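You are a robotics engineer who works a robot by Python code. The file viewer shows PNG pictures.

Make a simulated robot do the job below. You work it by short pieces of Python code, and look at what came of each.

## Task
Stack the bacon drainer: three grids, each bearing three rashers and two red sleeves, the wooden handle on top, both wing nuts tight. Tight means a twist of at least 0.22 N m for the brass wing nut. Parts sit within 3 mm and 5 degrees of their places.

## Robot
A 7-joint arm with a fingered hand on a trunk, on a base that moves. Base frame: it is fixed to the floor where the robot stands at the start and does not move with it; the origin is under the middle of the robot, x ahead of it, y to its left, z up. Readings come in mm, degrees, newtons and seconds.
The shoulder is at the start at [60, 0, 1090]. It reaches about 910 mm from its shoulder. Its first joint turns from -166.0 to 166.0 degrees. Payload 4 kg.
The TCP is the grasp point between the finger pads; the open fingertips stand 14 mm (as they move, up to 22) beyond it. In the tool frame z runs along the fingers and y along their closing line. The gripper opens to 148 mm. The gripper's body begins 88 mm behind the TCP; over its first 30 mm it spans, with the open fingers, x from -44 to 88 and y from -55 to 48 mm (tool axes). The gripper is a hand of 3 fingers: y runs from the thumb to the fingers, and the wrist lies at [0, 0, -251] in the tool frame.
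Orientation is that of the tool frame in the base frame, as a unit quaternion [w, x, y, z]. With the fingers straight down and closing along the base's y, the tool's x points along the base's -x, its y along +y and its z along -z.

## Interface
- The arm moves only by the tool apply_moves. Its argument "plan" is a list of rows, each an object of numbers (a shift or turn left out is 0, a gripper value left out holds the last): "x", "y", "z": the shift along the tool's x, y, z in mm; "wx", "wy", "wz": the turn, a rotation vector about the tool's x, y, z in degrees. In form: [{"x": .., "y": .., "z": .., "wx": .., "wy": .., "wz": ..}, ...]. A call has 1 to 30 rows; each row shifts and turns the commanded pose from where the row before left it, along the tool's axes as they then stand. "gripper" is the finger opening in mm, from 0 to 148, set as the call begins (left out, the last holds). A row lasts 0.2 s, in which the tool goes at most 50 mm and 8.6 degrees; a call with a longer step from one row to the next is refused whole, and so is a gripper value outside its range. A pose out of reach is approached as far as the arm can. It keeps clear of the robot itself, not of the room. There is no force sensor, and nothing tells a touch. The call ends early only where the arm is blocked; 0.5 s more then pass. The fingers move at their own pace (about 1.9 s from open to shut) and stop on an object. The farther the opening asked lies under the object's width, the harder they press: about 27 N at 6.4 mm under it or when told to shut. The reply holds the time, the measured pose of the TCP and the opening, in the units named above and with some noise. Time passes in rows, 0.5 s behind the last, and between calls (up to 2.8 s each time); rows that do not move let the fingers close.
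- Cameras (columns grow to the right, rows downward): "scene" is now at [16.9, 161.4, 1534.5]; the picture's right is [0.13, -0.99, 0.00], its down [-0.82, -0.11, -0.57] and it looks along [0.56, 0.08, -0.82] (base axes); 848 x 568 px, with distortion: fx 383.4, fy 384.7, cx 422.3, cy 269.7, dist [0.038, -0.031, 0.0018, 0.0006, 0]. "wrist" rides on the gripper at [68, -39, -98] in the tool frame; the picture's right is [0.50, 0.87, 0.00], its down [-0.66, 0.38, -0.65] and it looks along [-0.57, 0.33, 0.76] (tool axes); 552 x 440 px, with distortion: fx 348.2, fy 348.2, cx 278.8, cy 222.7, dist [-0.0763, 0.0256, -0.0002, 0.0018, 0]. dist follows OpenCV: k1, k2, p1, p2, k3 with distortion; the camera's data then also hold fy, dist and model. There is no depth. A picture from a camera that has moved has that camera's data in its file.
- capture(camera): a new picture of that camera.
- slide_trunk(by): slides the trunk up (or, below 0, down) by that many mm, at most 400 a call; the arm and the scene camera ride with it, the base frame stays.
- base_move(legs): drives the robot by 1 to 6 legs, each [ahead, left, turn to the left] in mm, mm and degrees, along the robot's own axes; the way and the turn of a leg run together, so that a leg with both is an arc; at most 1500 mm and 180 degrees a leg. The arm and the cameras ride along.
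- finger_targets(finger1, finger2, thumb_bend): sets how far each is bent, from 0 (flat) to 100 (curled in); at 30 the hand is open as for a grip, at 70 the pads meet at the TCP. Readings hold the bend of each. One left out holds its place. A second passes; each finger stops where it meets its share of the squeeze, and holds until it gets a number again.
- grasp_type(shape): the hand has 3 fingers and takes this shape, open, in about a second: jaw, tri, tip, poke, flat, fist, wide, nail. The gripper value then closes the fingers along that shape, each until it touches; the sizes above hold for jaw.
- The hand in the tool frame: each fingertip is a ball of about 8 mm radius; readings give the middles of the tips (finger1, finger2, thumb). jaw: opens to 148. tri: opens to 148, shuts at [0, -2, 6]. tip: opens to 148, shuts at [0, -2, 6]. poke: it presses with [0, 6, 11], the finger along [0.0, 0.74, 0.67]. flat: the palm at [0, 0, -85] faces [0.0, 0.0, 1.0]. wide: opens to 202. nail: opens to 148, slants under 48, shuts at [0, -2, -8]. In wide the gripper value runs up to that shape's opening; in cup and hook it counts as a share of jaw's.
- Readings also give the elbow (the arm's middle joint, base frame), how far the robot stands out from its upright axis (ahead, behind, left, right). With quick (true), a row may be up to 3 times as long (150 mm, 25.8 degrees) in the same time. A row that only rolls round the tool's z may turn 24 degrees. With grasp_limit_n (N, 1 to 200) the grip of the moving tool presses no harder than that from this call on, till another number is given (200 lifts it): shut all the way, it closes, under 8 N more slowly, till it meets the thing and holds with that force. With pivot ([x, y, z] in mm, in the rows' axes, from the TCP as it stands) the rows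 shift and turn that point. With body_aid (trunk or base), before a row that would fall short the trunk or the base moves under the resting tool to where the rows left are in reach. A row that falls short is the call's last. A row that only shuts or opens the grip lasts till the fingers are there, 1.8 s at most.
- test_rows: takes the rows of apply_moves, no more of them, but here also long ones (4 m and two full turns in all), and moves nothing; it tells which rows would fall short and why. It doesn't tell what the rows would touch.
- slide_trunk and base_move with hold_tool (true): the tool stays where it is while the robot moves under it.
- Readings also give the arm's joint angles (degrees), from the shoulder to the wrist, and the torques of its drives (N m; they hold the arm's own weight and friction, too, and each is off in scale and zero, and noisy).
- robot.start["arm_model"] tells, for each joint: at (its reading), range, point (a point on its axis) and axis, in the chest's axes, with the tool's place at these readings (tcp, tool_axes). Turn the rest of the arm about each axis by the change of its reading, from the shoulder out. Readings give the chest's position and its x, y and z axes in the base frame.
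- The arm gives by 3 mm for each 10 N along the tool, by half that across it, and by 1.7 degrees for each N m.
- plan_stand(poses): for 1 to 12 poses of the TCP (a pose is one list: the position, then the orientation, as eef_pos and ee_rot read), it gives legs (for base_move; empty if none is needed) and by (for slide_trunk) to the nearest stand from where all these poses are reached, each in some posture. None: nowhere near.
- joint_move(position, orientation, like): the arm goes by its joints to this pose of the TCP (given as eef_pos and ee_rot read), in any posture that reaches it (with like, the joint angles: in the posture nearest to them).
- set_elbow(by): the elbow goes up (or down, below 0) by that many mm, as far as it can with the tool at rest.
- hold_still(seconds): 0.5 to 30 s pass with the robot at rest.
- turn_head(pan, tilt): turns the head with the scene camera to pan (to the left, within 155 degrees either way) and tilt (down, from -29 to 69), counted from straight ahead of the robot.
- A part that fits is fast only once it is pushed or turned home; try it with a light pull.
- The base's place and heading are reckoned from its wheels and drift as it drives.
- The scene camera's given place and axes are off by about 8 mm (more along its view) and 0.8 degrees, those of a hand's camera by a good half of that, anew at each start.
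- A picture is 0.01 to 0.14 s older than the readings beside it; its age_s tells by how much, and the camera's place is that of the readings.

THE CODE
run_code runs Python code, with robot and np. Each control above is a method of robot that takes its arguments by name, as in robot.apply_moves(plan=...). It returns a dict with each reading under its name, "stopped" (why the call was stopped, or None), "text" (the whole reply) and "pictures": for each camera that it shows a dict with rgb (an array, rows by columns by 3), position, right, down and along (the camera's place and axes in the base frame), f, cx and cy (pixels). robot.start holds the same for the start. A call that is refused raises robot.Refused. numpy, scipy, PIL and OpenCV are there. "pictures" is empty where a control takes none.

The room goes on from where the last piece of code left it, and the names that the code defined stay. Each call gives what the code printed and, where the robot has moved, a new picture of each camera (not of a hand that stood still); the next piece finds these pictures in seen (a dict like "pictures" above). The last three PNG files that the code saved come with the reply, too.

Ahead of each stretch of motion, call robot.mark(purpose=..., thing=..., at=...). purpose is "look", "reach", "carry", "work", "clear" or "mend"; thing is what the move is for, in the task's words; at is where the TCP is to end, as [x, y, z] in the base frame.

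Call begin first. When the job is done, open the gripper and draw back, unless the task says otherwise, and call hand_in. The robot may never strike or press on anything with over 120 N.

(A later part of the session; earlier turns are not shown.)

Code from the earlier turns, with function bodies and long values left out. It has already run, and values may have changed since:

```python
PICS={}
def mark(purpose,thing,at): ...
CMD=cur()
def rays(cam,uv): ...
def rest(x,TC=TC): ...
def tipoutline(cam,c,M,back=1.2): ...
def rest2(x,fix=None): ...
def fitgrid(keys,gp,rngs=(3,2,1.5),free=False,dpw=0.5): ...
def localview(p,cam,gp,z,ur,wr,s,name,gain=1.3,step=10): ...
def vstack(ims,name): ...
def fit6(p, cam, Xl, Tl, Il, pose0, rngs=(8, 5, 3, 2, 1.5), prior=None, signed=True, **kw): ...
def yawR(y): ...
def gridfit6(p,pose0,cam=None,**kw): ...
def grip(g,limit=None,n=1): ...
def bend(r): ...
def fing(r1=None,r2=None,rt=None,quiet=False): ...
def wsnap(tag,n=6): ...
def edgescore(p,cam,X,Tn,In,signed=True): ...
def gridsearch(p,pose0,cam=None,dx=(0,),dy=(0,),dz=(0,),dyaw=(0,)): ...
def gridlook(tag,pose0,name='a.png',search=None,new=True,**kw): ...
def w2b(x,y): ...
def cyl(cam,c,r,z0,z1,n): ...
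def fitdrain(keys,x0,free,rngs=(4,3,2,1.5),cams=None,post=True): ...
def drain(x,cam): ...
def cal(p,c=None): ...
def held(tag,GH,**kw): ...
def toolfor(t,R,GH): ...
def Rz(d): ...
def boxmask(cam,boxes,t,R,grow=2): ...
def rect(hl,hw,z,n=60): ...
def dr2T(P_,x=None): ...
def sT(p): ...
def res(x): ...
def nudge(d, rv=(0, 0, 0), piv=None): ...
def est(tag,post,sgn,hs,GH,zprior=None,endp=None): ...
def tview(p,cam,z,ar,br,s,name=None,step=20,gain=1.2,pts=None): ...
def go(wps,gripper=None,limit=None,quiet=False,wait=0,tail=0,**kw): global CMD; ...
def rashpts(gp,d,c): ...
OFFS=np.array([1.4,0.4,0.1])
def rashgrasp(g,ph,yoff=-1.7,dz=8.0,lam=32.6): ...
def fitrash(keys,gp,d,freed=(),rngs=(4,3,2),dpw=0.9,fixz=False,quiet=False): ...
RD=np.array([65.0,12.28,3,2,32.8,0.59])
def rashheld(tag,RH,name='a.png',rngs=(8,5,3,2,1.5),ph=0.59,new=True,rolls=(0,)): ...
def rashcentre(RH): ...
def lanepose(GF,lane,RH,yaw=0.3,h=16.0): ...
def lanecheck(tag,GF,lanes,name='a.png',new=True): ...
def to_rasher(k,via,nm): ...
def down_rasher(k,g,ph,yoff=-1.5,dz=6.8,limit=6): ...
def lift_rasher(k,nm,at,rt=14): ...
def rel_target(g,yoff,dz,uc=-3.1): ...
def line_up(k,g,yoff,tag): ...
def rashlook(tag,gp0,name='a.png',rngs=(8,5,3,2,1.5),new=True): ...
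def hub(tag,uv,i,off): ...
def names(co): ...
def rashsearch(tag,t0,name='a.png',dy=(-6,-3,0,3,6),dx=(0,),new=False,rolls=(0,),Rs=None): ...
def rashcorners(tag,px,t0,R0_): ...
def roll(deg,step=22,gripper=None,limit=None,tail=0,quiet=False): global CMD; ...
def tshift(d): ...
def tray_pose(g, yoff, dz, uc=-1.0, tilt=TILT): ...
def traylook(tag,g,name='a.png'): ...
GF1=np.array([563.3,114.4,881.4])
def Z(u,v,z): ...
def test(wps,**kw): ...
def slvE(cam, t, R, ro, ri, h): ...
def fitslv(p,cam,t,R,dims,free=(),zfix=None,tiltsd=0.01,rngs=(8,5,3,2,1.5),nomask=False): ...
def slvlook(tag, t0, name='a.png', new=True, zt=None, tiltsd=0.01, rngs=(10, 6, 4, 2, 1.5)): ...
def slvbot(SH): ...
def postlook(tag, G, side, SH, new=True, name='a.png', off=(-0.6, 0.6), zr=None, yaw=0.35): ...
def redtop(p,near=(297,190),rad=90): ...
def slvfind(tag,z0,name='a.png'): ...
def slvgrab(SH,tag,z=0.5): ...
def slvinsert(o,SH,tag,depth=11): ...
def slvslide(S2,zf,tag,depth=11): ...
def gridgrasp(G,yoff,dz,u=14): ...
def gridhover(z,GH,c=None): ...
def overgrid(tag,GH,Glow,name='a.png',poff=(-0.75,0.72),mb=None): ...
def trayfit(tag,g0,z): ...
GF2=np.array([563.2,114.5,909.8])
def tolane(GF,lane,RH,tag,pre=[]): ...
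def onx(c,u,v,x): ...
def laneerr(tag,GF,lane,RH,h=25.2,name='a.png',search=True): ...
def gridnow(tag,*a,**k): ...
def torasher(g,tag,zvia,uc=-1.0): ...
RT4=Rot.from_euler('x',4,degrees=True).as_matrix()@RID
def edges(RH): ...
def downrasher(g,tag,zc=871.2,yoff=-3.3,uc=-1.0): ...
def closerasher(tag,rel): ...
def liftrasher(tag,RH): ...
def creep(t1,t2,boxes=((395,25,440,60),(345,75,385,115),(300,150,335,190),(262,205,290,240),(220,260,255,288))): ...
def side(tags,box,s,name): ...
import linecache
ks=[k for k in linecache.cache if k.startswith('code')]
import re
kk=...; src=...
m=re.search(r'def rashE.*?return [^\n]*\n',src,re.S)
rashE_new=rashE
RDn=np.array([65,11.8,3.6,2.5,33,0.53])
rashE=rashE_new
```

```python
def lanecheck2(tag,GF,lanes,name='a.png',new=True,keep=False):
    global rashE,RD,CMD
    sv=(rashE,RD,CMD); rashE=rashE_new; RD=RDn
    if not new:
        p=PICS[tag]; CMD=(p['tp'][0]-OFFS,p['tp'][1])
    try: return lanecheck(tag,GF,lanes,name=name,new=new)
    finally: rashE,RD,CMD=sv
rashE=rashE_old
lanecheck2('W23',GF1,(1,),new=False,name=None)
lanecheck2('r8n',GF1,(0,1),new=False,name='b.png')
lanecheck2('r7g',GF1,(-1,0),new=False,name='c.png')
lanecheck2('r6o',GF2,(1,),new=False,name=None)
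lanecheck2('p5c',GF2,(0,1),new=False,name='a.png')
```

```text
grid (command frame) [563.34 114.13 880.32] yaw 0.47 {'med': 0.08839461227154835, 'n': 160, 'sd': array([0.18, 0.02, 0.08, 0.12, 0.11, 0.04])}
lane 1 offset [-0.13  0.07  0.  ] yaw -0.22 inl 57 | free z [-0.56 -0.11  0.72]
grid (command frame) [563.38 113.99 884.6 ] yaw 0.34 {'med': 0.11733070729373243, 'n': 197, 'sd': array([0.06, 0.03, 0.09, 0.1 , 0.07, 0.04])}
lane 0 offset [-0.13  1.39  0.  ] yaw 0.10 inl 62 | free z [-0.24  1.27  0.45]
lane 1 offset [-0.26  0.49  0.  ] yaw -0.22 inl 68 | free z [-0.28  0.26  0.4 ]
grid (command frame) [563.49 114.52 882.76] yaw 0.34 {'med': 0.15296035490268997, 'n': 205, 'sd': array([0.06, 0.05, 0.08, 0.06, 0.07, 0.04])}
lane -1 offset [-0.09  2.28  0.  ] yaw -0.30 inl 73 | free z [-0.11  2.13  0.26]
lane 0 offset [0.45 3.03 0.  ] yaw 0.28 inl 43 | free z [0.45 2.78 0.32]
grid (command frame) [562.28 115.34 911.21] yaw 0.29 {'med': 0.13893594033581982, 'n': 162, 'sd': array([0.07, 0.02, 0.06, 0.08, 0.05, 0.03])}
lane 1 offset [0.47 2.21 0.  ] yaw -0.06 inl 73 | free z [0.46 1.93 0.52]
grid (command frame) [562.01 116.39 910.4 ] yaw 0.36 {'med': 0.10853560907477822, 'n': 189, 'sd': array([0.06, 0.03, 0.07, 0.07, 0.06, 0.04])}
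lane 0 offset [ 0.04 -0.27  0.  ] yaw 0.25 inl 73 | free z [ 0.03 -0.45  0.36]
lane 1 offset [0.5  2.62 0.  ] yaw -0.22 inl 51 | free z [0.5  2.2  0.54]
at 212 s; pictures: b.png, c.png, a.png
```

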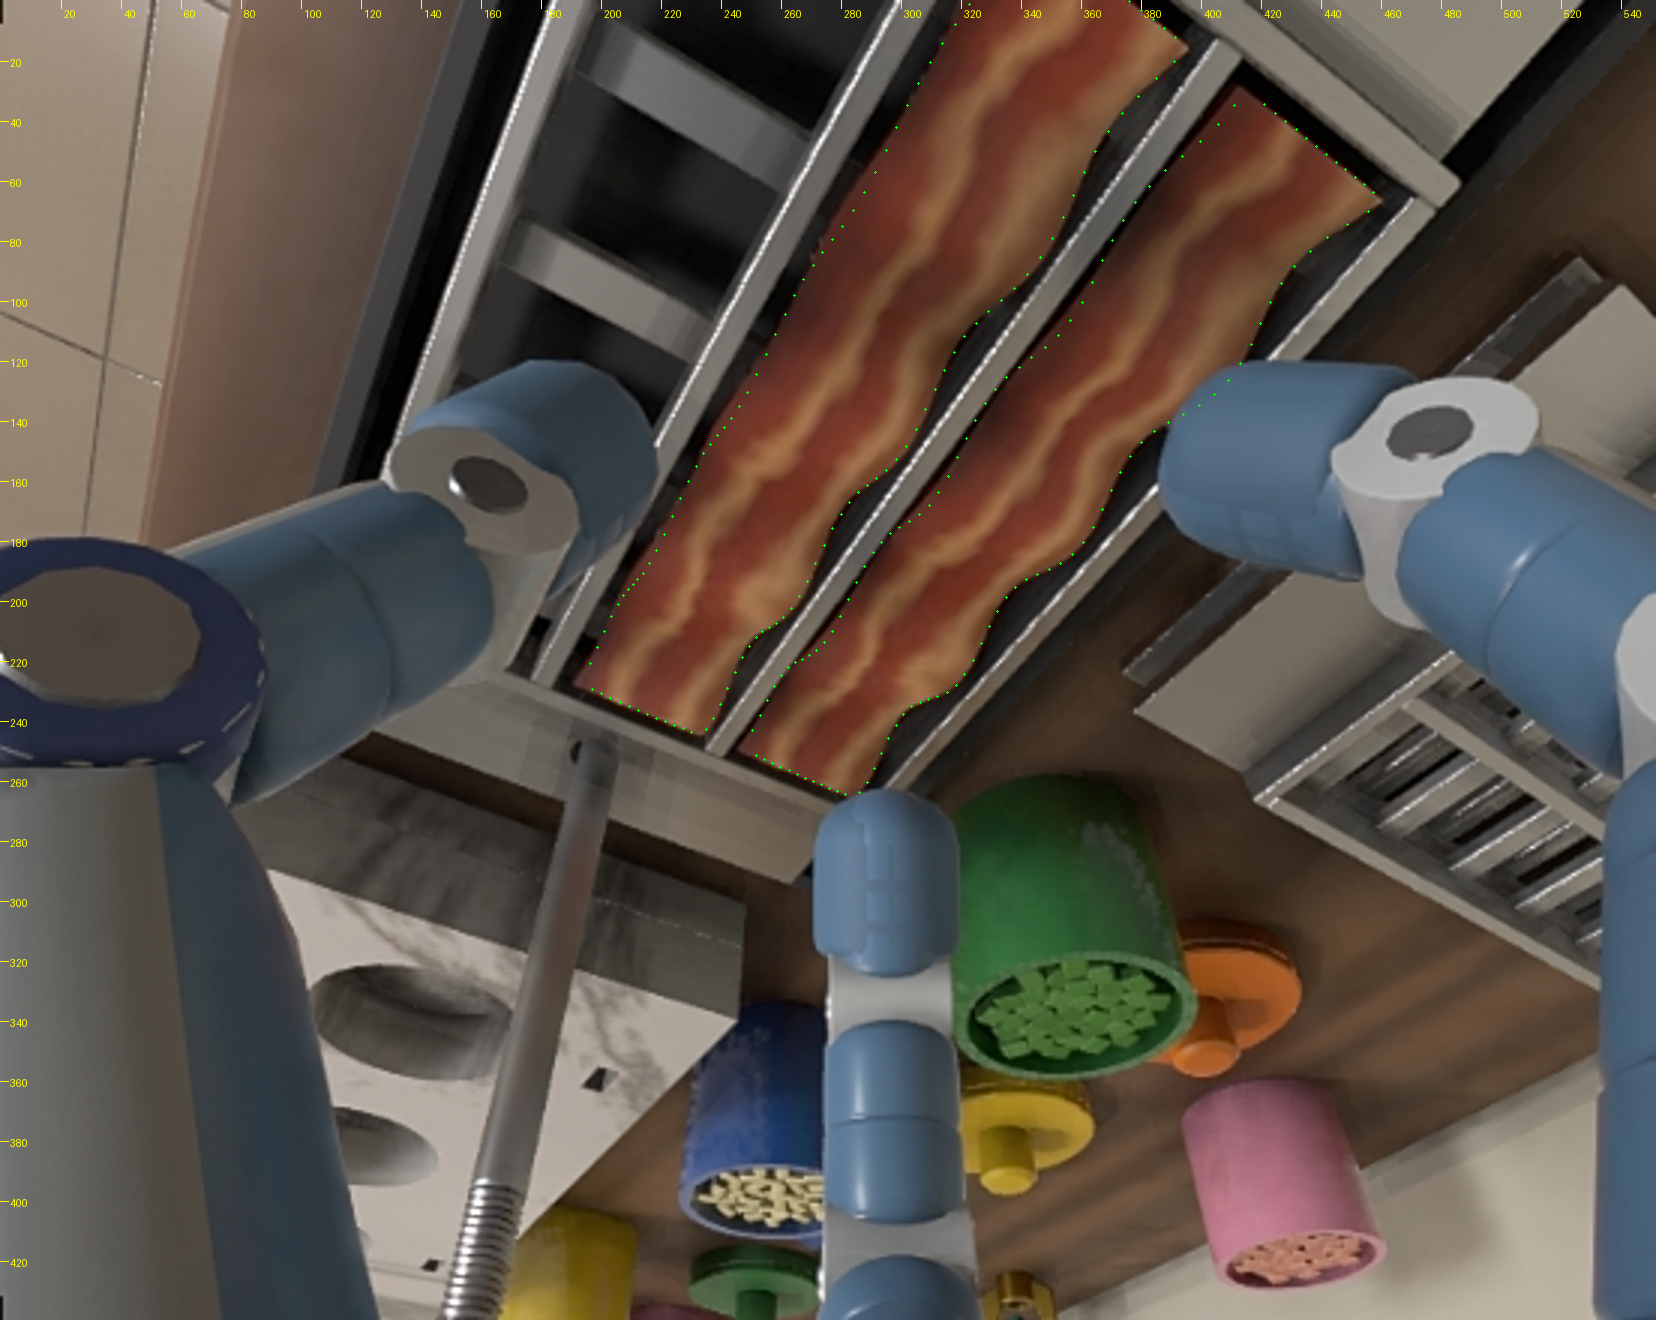

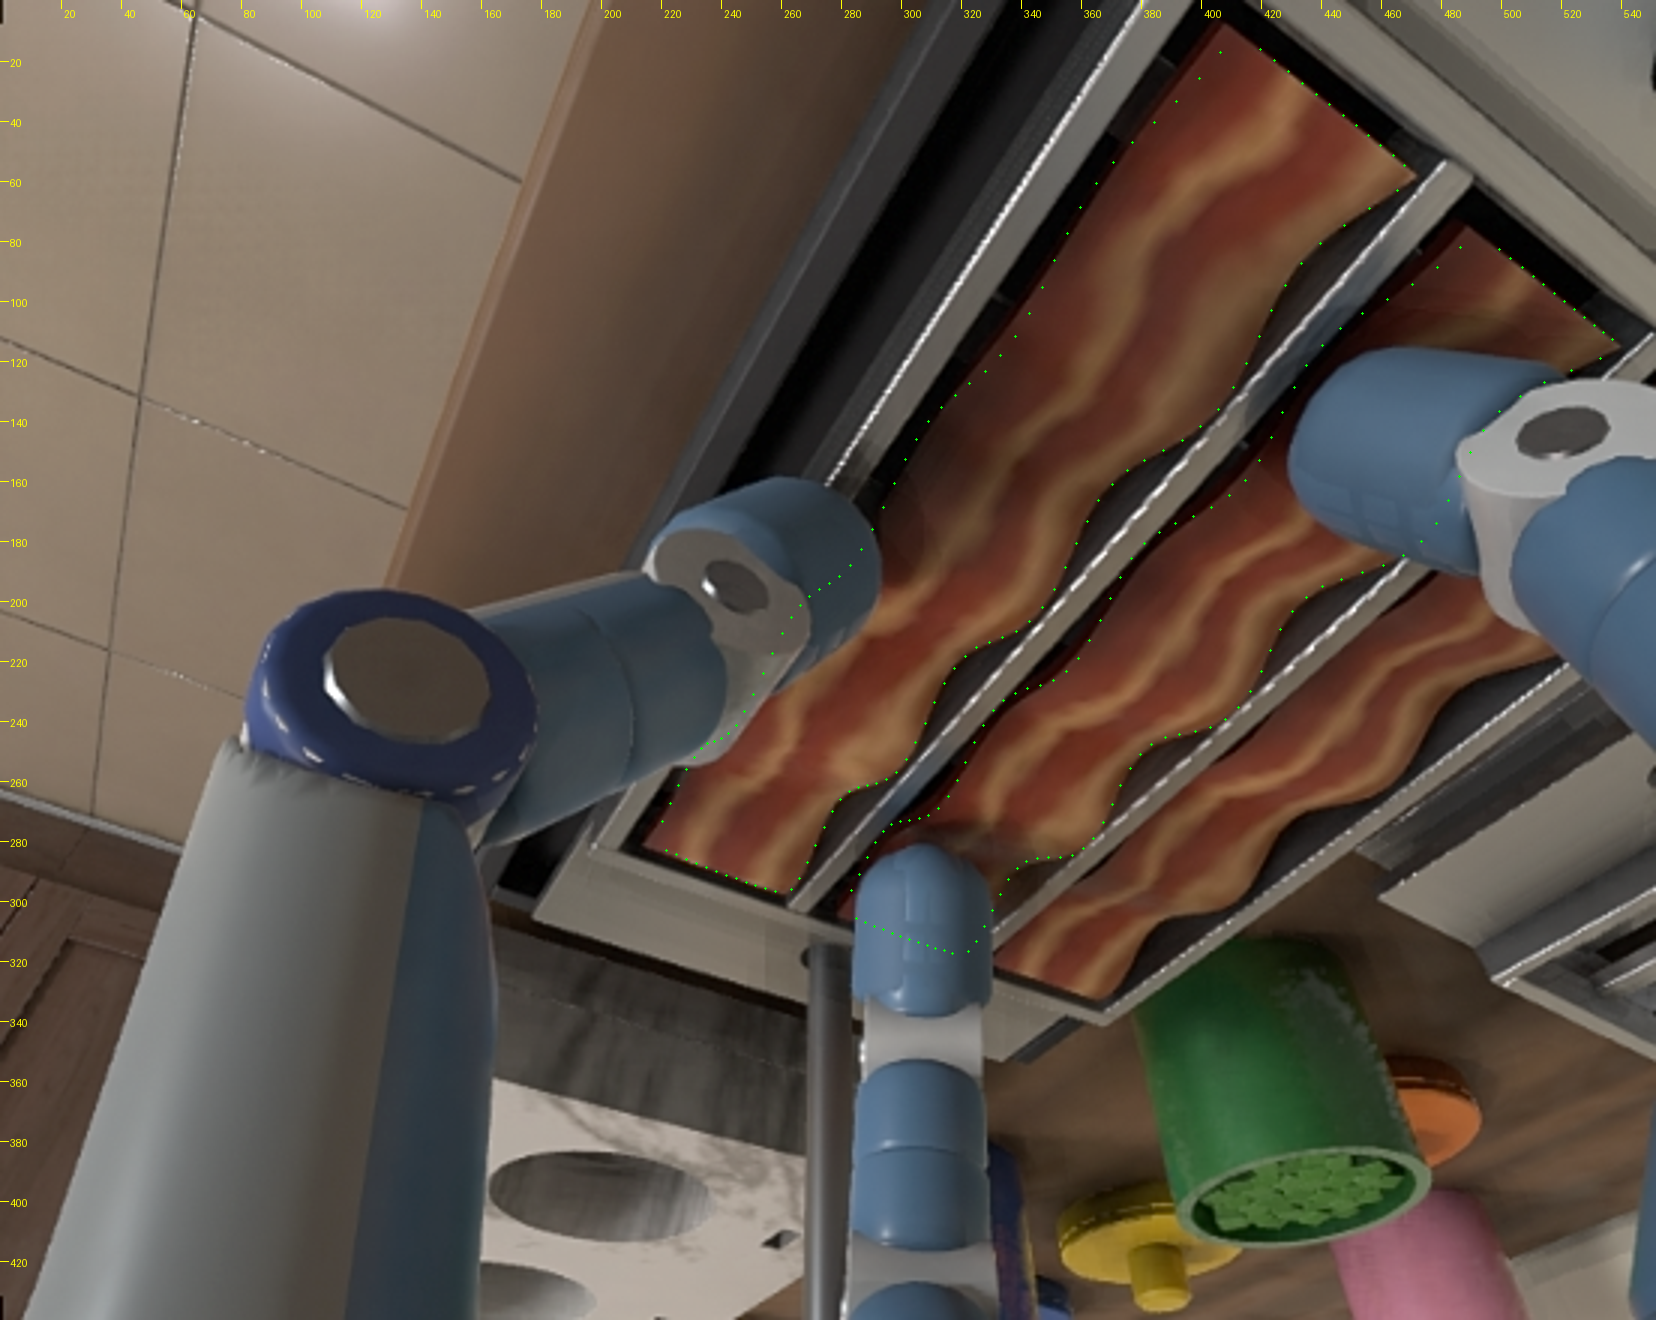

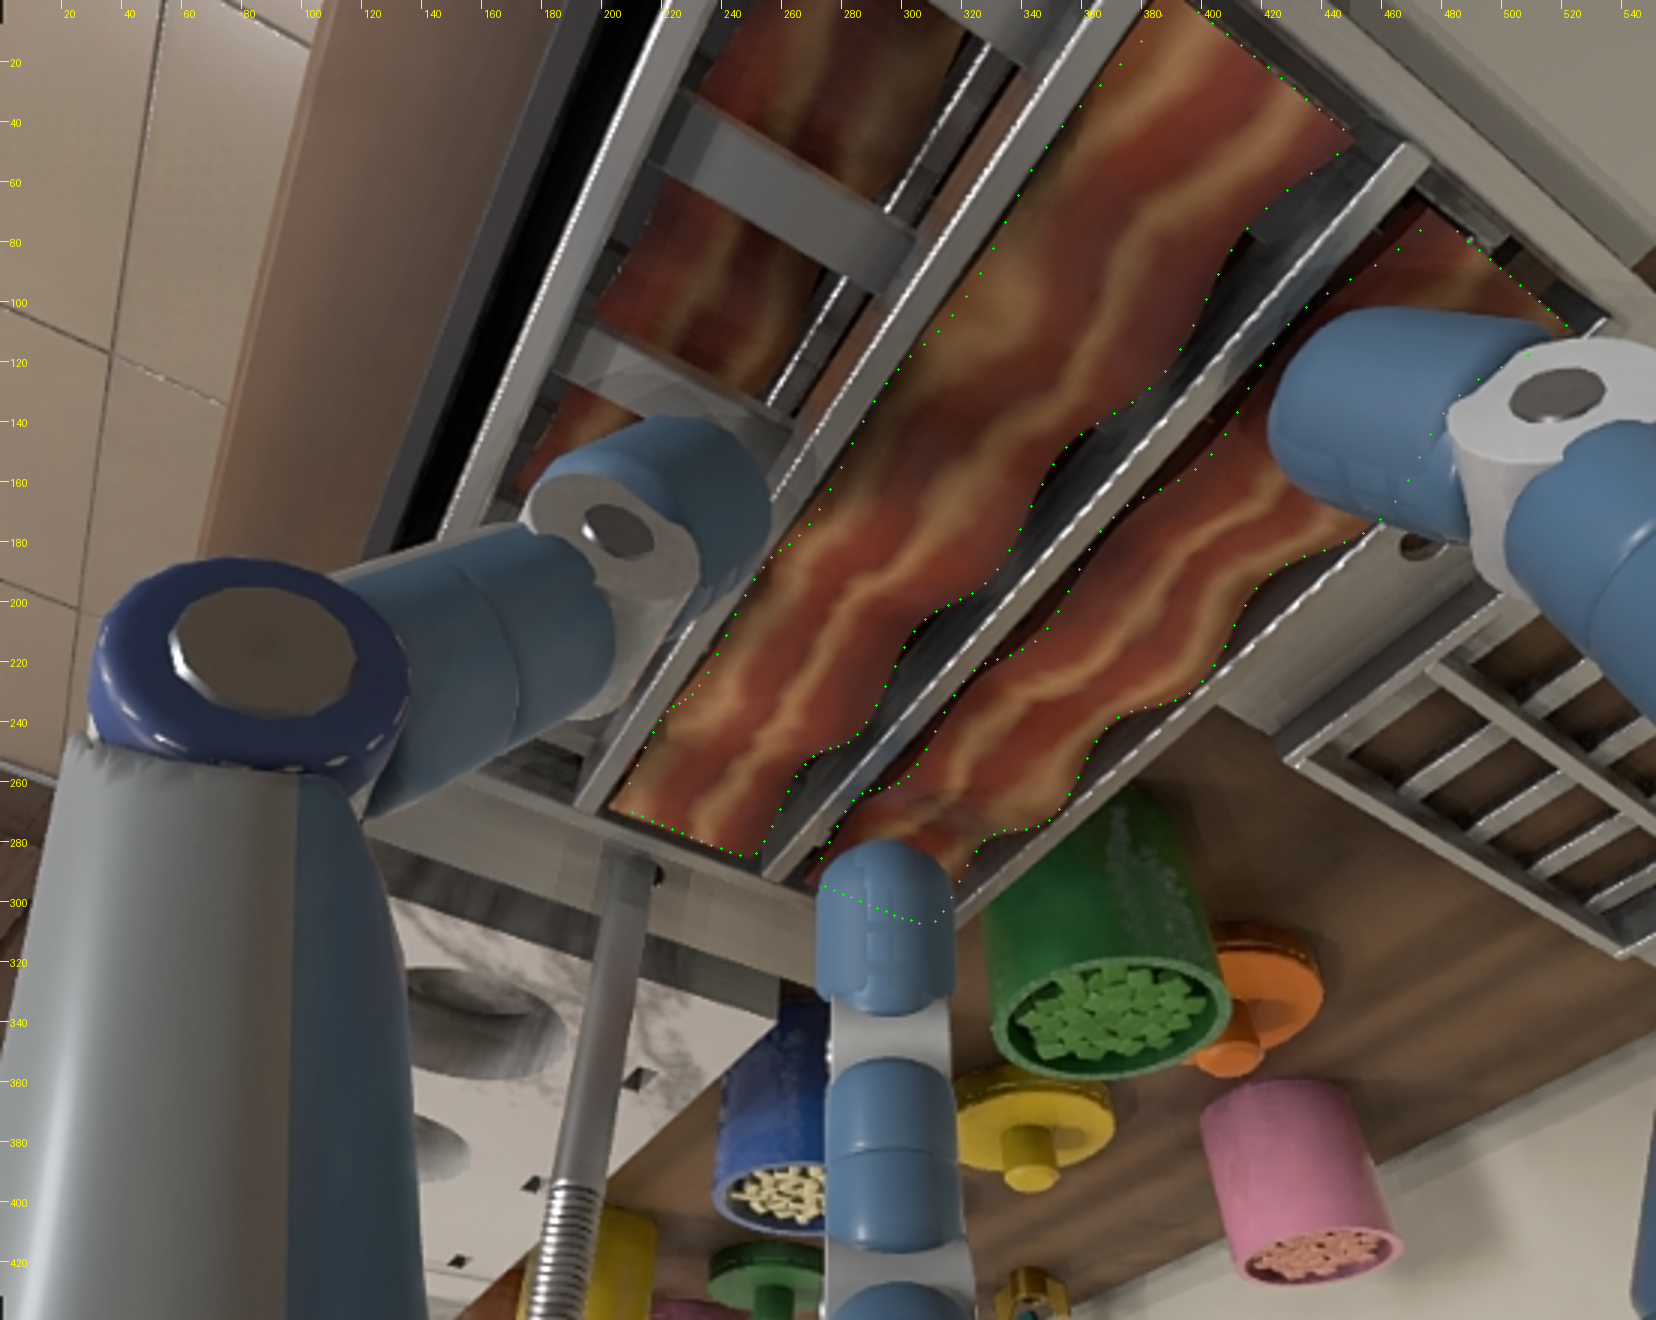

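```python
rashE=rashE_old
g=torasher(np.array([184.3,356.3,870.8,-0.65]),'r4a',965)
```

```text
t 217.8 T [180.21 356.02 891.2 ] psi -0.68 zax [-0.0692, -0.0048, -0.9976] gap 36.8 stop None
   q [-14.8, 55.5, 10.5, 61.3, -5.4, 62.6, -67.9] tq [0.45, -22.21, 1.97, -6.94, 0.1, -0.04, -0.02] elbow [ 318.78   77.74 1248.9 ] tips [[29.2, 15.9, 6.1], [-29.6, 16.6, 6.1], [0.0, -27.3, 6.3]]
   bend [56.0, 56.0, 60.0] camTCP [179.78 356.25 889.21] err [-0.51  1.38 -4.3 ] rot err [-0.13  0.09  0.06]
rasher [183.63 356.31 873.9   -1.21] inl 53 | in tool [-1.02 -3.33 19.53] | meas-cmd [-1.91  0.98 -4.4 ] [-0.13  0.09  0.06]
at 218 s; pictures: scene, wrist, a.png
```

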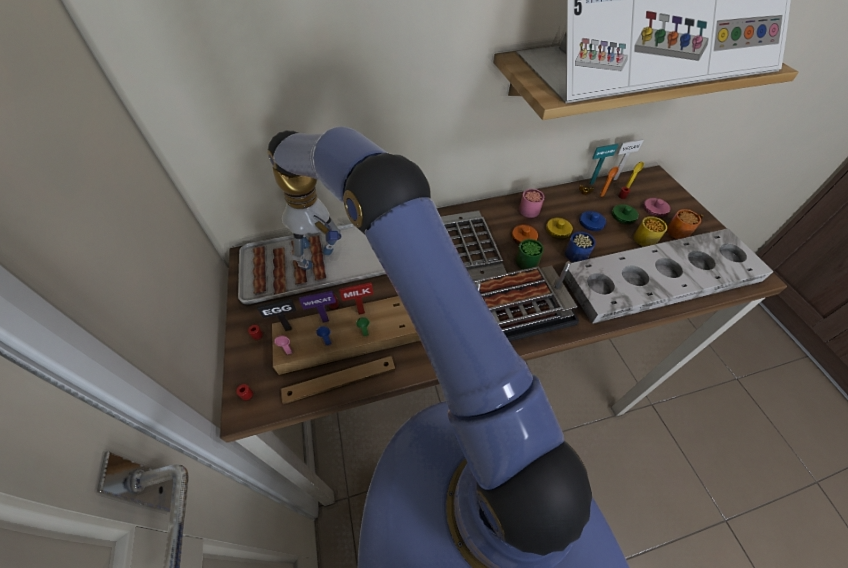

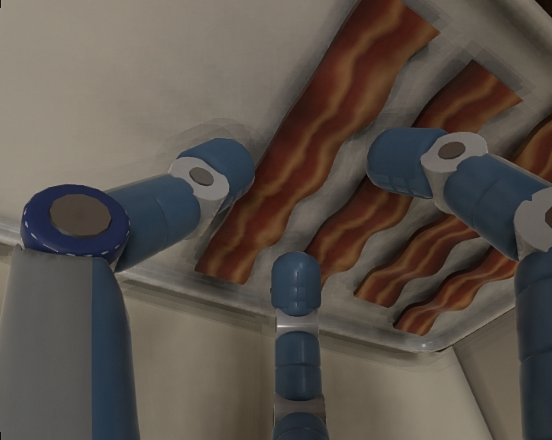

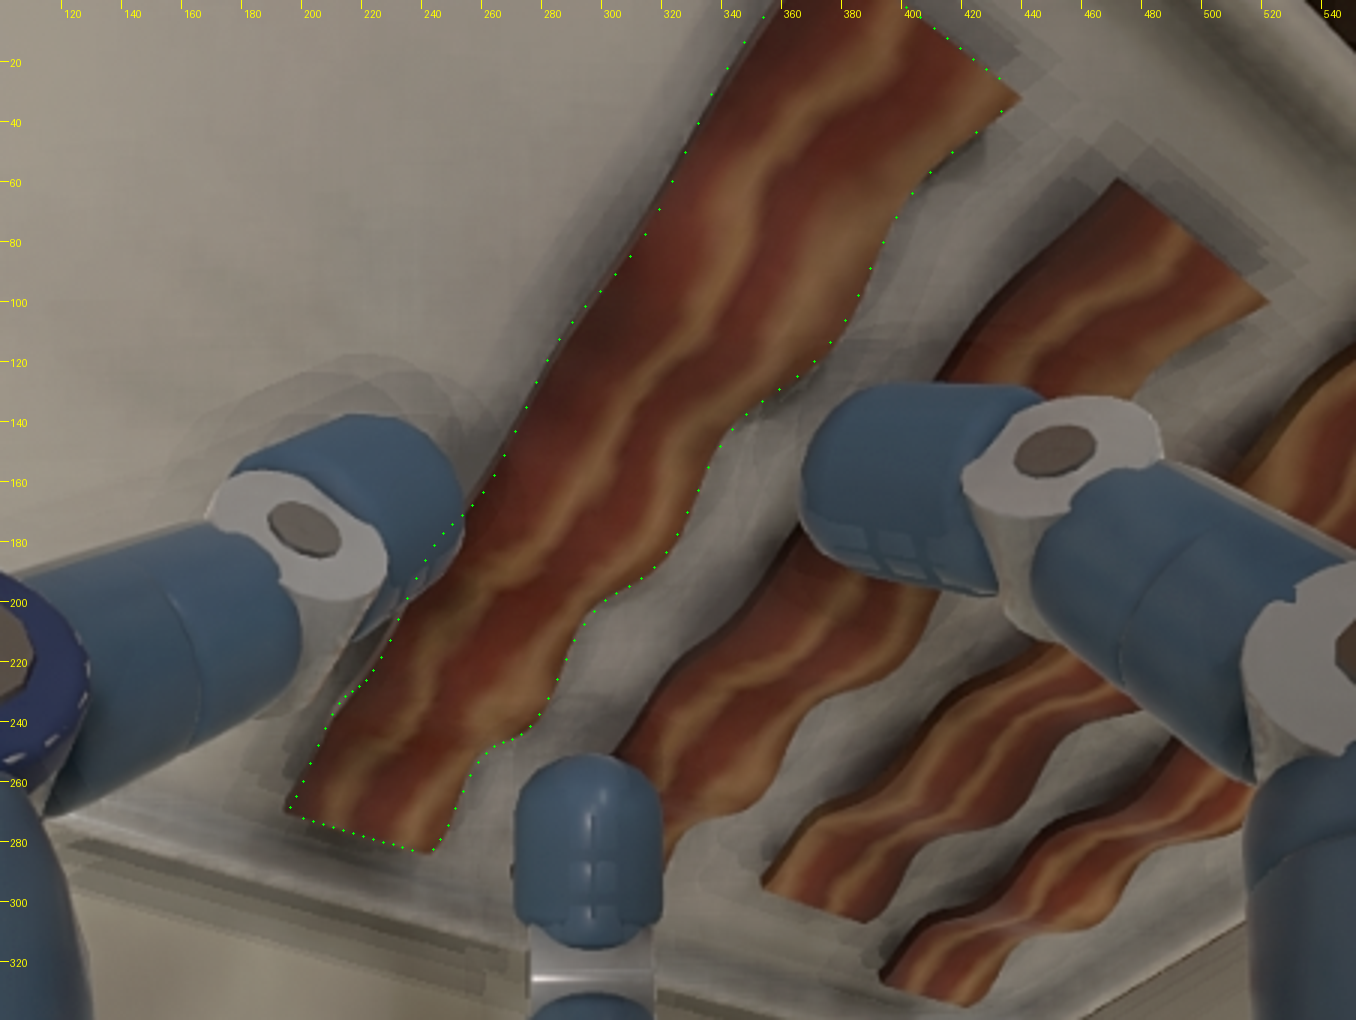

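```python
g,rel=downrasher(g,'r4',yoff=-3.0)
if rel[2]<10.3 and -5<rel[1]<-1: RHn,ze=closerasher('r4',rel)
```

```text
move [ -0.36  -0.   -11.27]
t 218.9 T [179.34 357.31 879.9 ] psi -1.27 zax [-0.0692, -0.0052, -0.9976] gap 36.3 stop None
   q [-14.9, 56.5, 10.5, 61.3, -5.6, 61.6, -68.3] tq [0.44, -20.99, 1.47, -6.03, -0.02, -0.14, -0.01] elbow [ 317.76   77.83 1245.4 ] tips [[29.2, 15.9, 6.1], [-29.6, 16.6, 6.1], [-0.4, -25.9, 7.1]]
   rows 5 camTCP [178.71 355.64 879.75] err [-1.22  0.78 -2.49] rot err [-0.19  0.1   0.02]
rasher [184.27 356.32 872.81  -1.22] inl 54 | in tool [-1.   -3.62  9.3 ] | meas-cmd [-2.62  0.38 -2.59] [-0.19  0.1   0.02]
t 219.8 T [180.63 356.   882.3 ] psi -1.15 zax [-0.065, -0.0036, -0.9979] gap 33.6 stop None
   q [-15.0, 56.4, 10.4, 61.3, -5.7, 61.8, -68.2] tq [-0.33, -19.78, 2.56, -5.74, 0.39, -0.16, -0.02] elbow [ 321.21   78.61 1244.  ] tips [[29.2, 15.9, 6.1], [-29.6, 16.6, 6.1], [-0.1, -23.3, 6.5]]
   bend [56.0, 56.0, 63.0] camTCP [180.22 355.21 881.2 ] err [ 0.28  0.35 -1.03] rot err [-0.02 -0.19 -0.07]
rasher in tool [-0.93 -1.19  9.68] axis [-1.0, 0.013, 0.007] roll 7.9 inl 56 {'med': 0.20127946153074205, 'n': 69, 'sd': array([0.04, 0.11, 0.38, 0.77, 0.31, 0.14])}
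   finger-side edge [28.16 10.33 11.13] [-27.83  11.04  11.52] thumb-side [ -0.16 -13.08   8.02]
at 220 s; pictures: scene, wrist, a.png
```

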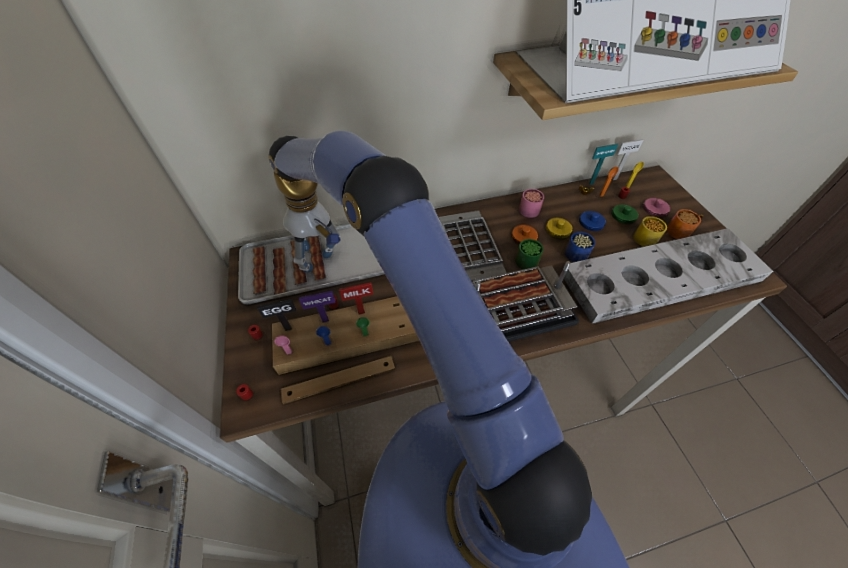

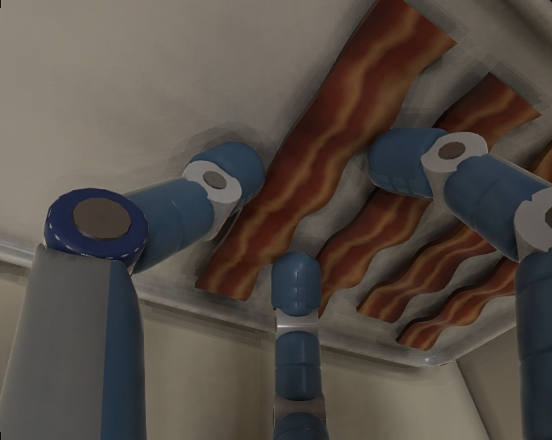

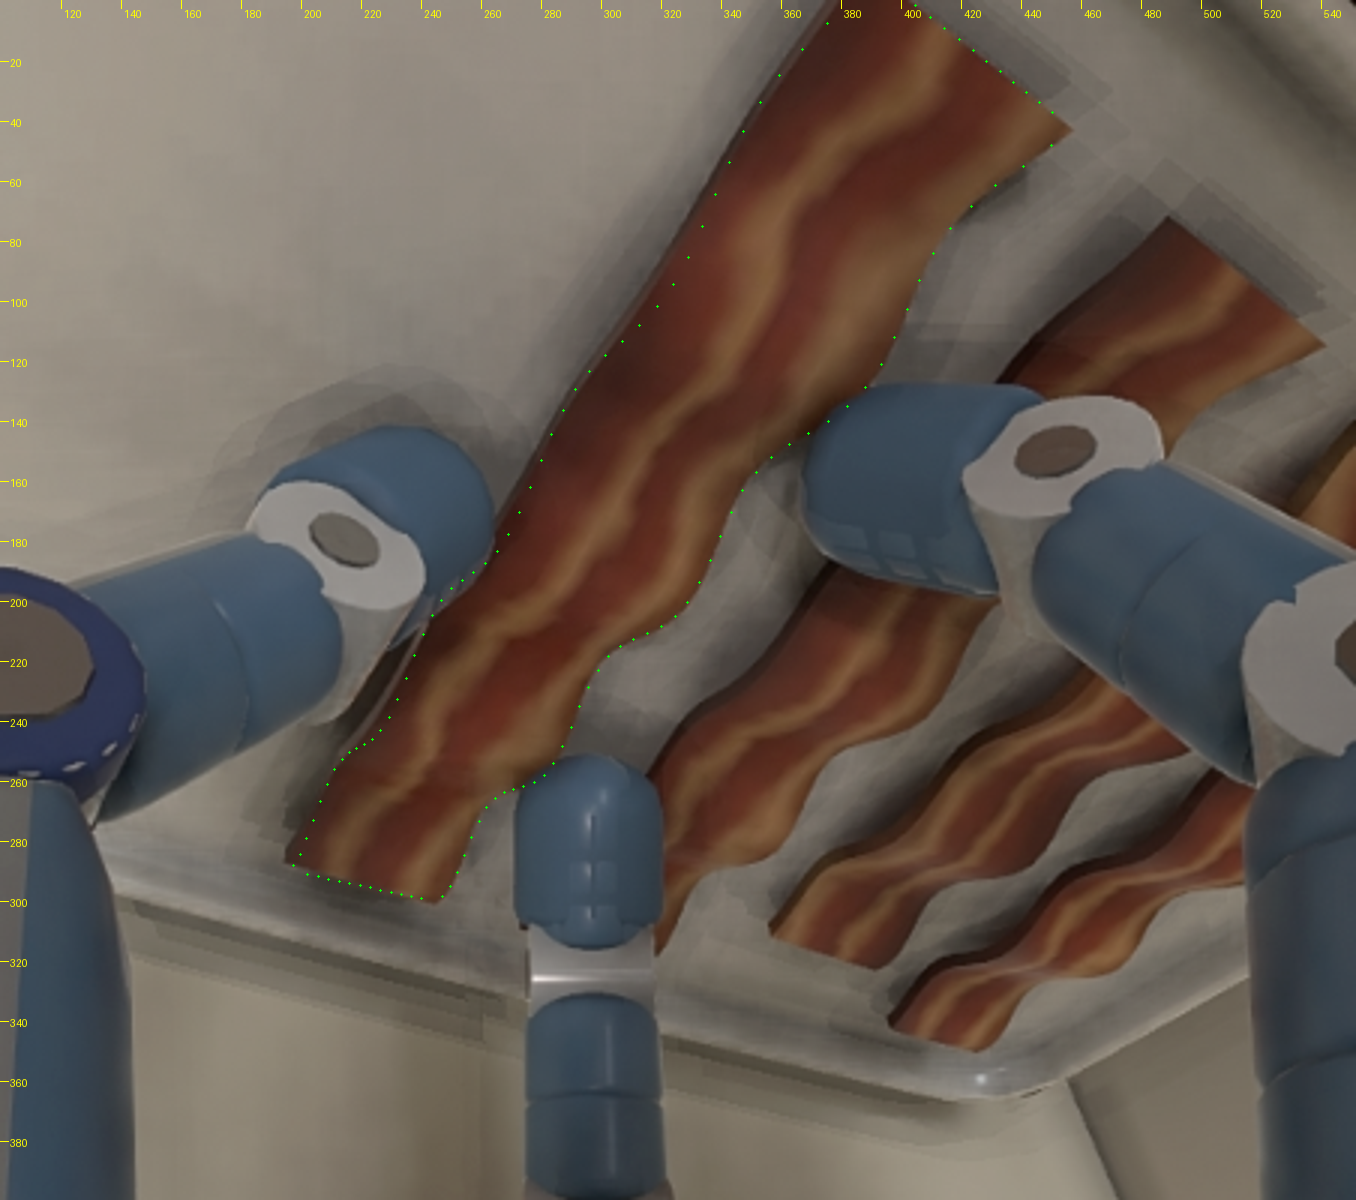

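```python
RHn,ze=closerasher('r4x',rel)
```

```text
t 220.7 T [180.79 355.85 882.8 ] psi -1.15 zax [-0.063, -0.0039, -0.998] gap 32.2 stop None
   q [-15.0, 56.3, 10.4, 61.2, -5.8, 61.9, -68.2] tq [-0.79, -18.33, 3.07, -5.01, 0.62, -0.22, -0.03] elbow [ 321.21   78.61 1244.  ] tips [[28.8, 16.9, 5.5], [-29.6, 16.6, 6.1], [-0.2, -20.8, 7.6]]
   bend [56.0, 56.0, 66.0] camTCP [180.53 356.51 881.53] err [ 0.59  1.65 -0.7 ] rot err [-0.02 -0.28 -0.06]
rasher in tool [-0.88  0.13 11.22] axis [-1.0, 0.012, 0.004] roll 5.2 inl 50 {'med': 0.25256203279155115, 'n': 70, 'sd': array([0.04, 0.12, 0.4 , 0.84, 0.36, 0.17])}
   finger-side edge [28.14 11.75 12.18] [-27.86  12.4   12.41] thumb-side [ -0.14 -11.83  10.14]
at 221 s; pictures: scene, wrist, a.png
```

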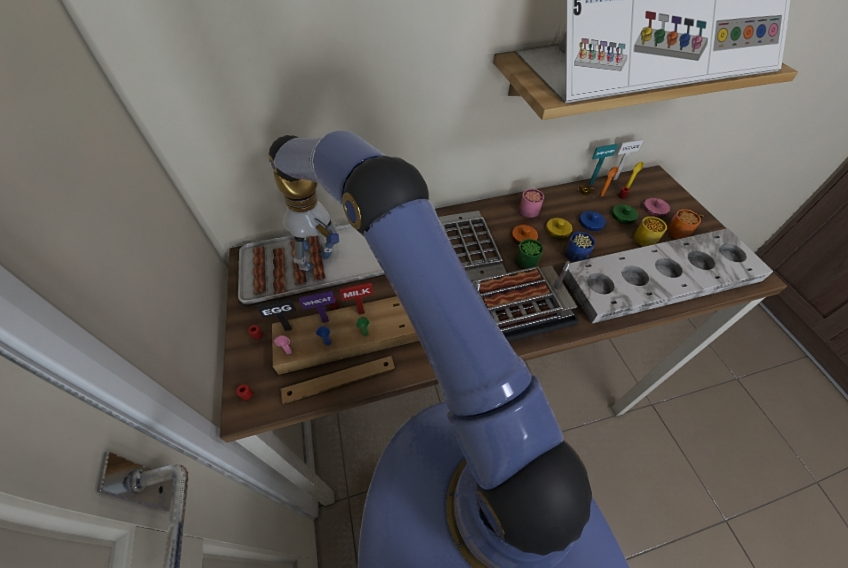

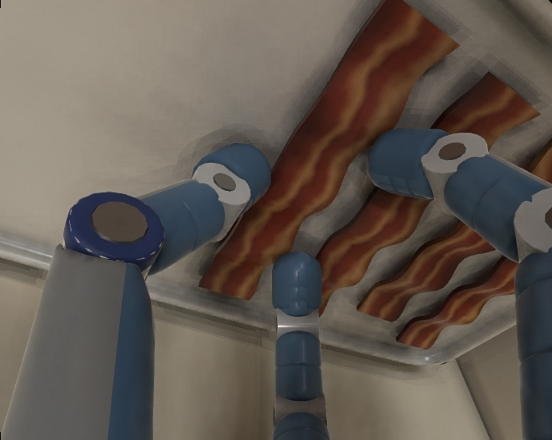

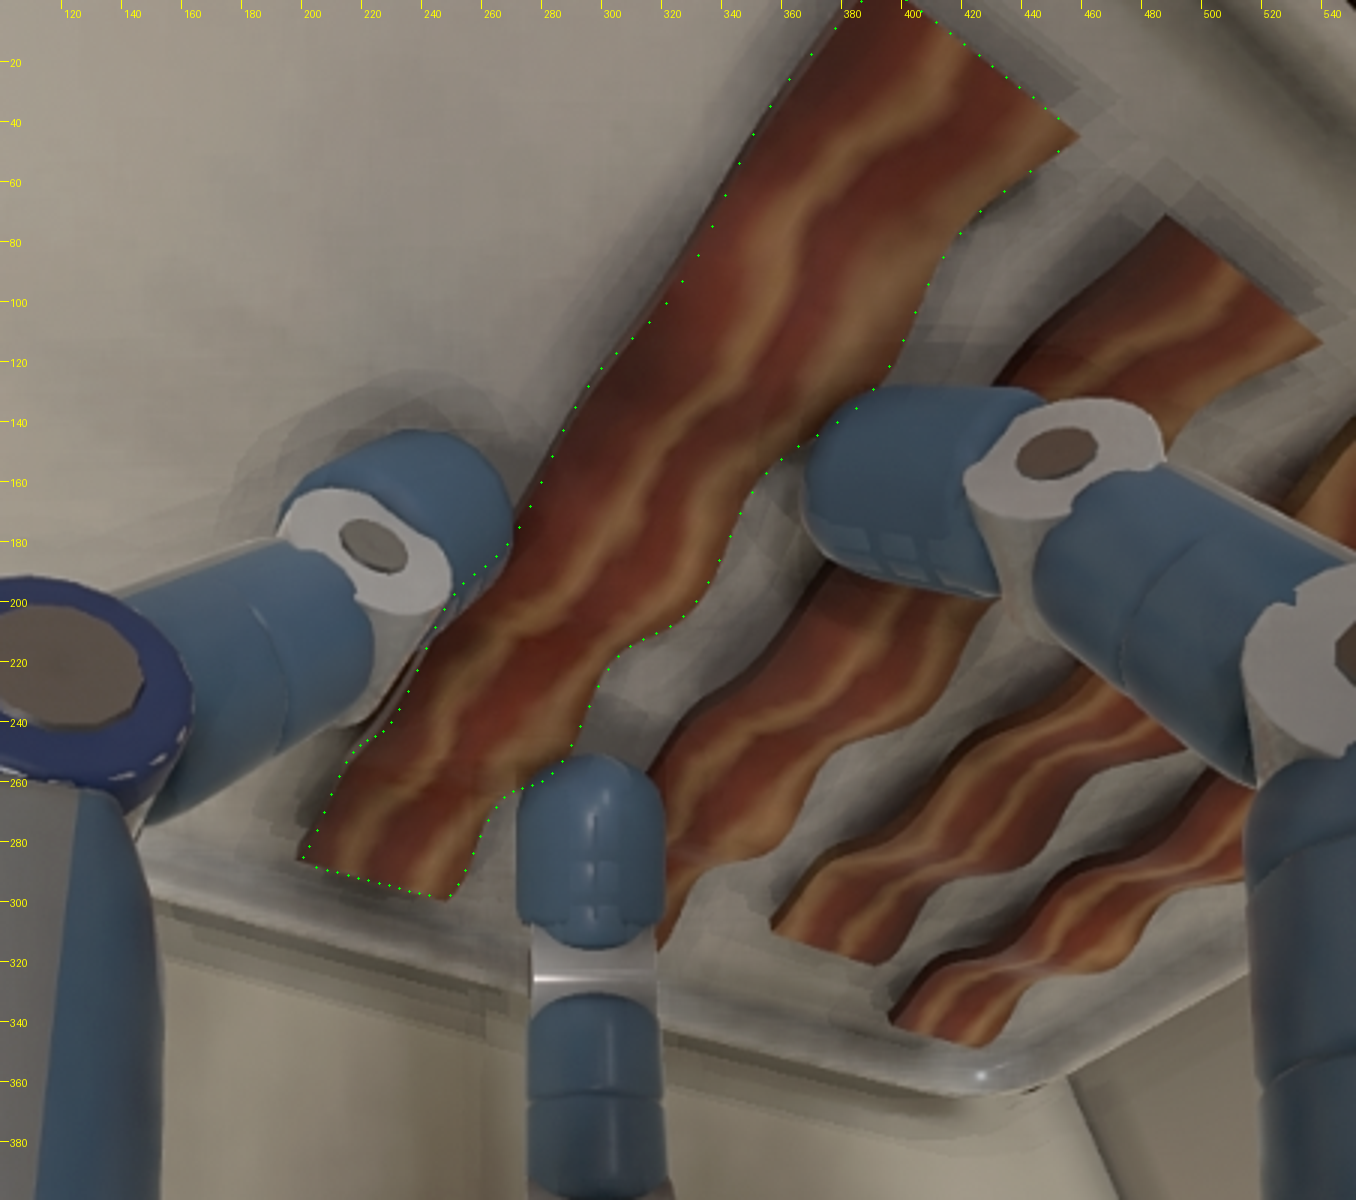

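```python
for k_ in ['r5c','r5xc','r5d','r7c','r7d']:
    rd=PICS[k_]['rd']; print(k_,rd['fingertips'],rd['joint torques'],rd.get('bend'))
import io,contextlib
_=rashsearch('r5xc',(-1.6,1,12),dy=(-2,0,2),Rs=RT4,name=None); edges(_)
side(['r5xc','r4xc'],(150,100,450,320),3,'a.png')
```

```text
r5c [[28.0, 16.9, 5.8], [-29.1, 17.3, 5.7], [-0.6, -21.8, 7.5]] [0.06, -19.31, 2.48, -5.25, 0.33, 0.06, -0.04] [56.0, 56.0, 64.0]
r5xc [[28.0, 16.9, 5.8], [-29.1, 17.3, 5.7], [0.0, -20.1, 7.3]] [-0.65, -17.82, 3.0, -4.98, 0.56, -0.12, -0.01] [56.0, 56.0, 66.0]
r5d [[28.1, 18.8, 6.6], [-28.2, 18.6, 5.4], [0.5, -18.0, 11.1]] [0.43, -21.31, 1.84, -6.4, 0.03, -0.01, 0.02] [56.0, 56.0, 69.0]
r7c [[27.8, 17.5, 7.0], [-28.1, 18.1, 6.5], [-0.4, -17.5, 9.4]] [-0.69, -18.43, 2.13, -5.39, 0.39, -0.04, 0.01] [56.0, 56.0, 67.0]
r7d [[29.3, 23.4, 5.4], [-28.7, 23.4, 6.1], [-0.7, -9.4, 5.6]] [0.29, -20.37, 1.42, -7.09, 0.06, 0.03, 0.01] [55.0, 55.0, 69.0]
rasher in tool [-1.57  0.88 11.47] axis [-1.0, -0.001, 0.006] roll 4.6 inl 57 {'med': 0.21054797973238695, 'n': 79, 'sd': array([0.03, 0.12, 0.29, 0.45, 0.27, 0.13])}
   finger-side edge [28.   12.86 12.26] [-28.    12.82  12.57] thumb-side [  0.   -11.09  10.51]
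at 221 s; pictures: a.png
```

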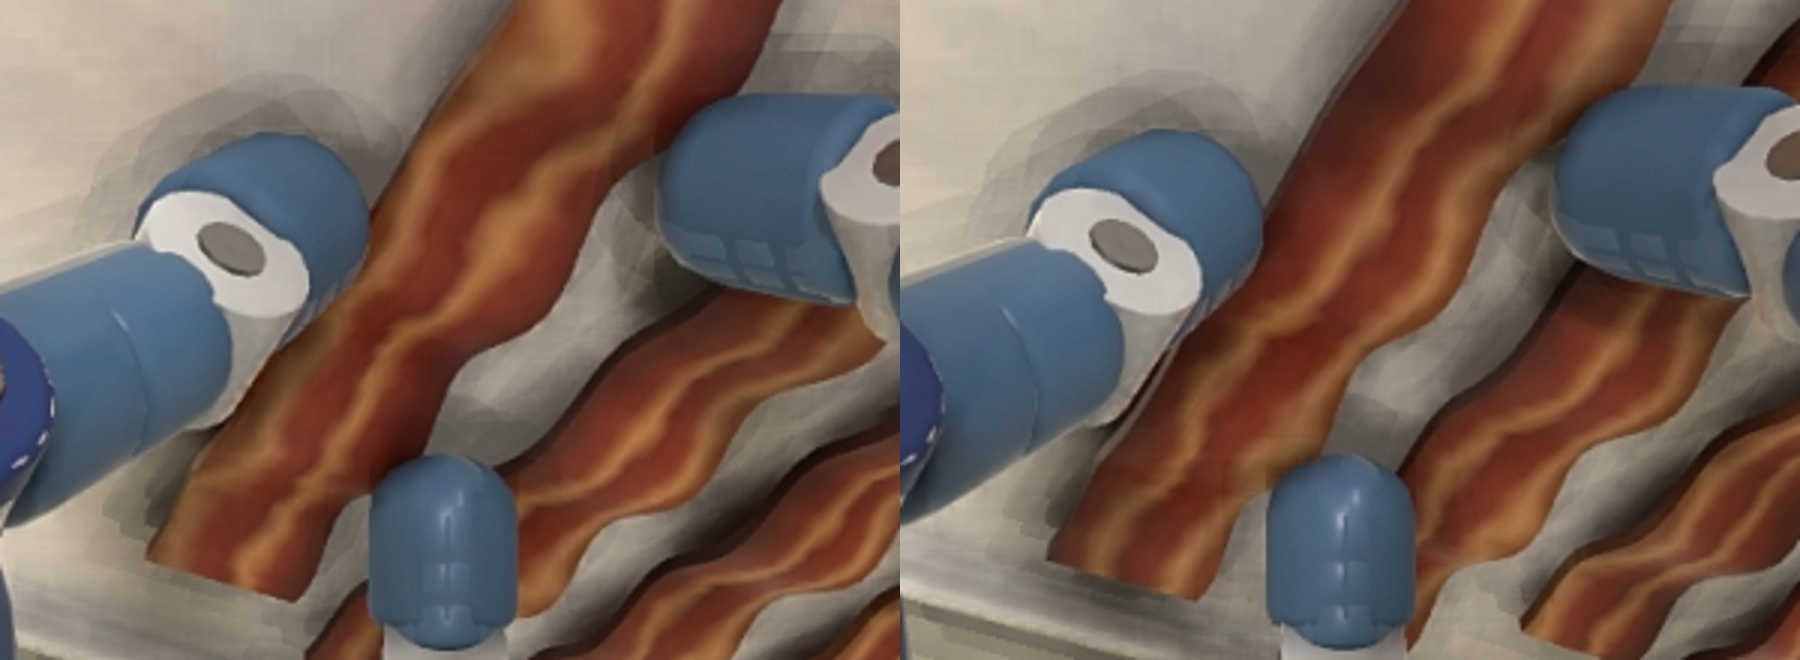

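```python
mark('carry','rasher',(561,78,938))
RH,ze=liftrasher('r4d',RHn)
```

```text
t 222.4 T [200.87 354.78 904.6 ] psi -1.15 zax [-0.0695, -0.0071, -0.9976] gap 31.3 stop None
   q [-12.6, 53.0, 10.9, 63.7, -5.4, 62.8, -70.0] tq [0.04, -21.46, 1.77, -7.18, 0.01, 0.02, 0.01] elbow [ 333.17   71.33 1263.1 ] tips [[28.8, 16.5, 6.5], [-28.2, 18.2, 5.7], [0.0, -18.4, 9.8]]
   rows 7 camTCP [199.98 353.49 902.96] err [-1.95 -1.38 -3.27] rot err [-0.22  0.04  0.09]
rasher in tool [-0.97  1.58 13.3 ] axis [-1.0, 0.011, 0.004] roll 1.9 inl 49 {'med': 0.19816155699384425, 'n': 66, 'sd': array([0.04, 0.14, 0.37, 0.66, 0.32, 0.15])}
   finger-side edge [28.13 13.25 13.58] [-27.86  13.87  13.82] thumb-side [ -0.14 -10.42  12.89]
at 222 s; pictures: scene, wrist, a.png
```

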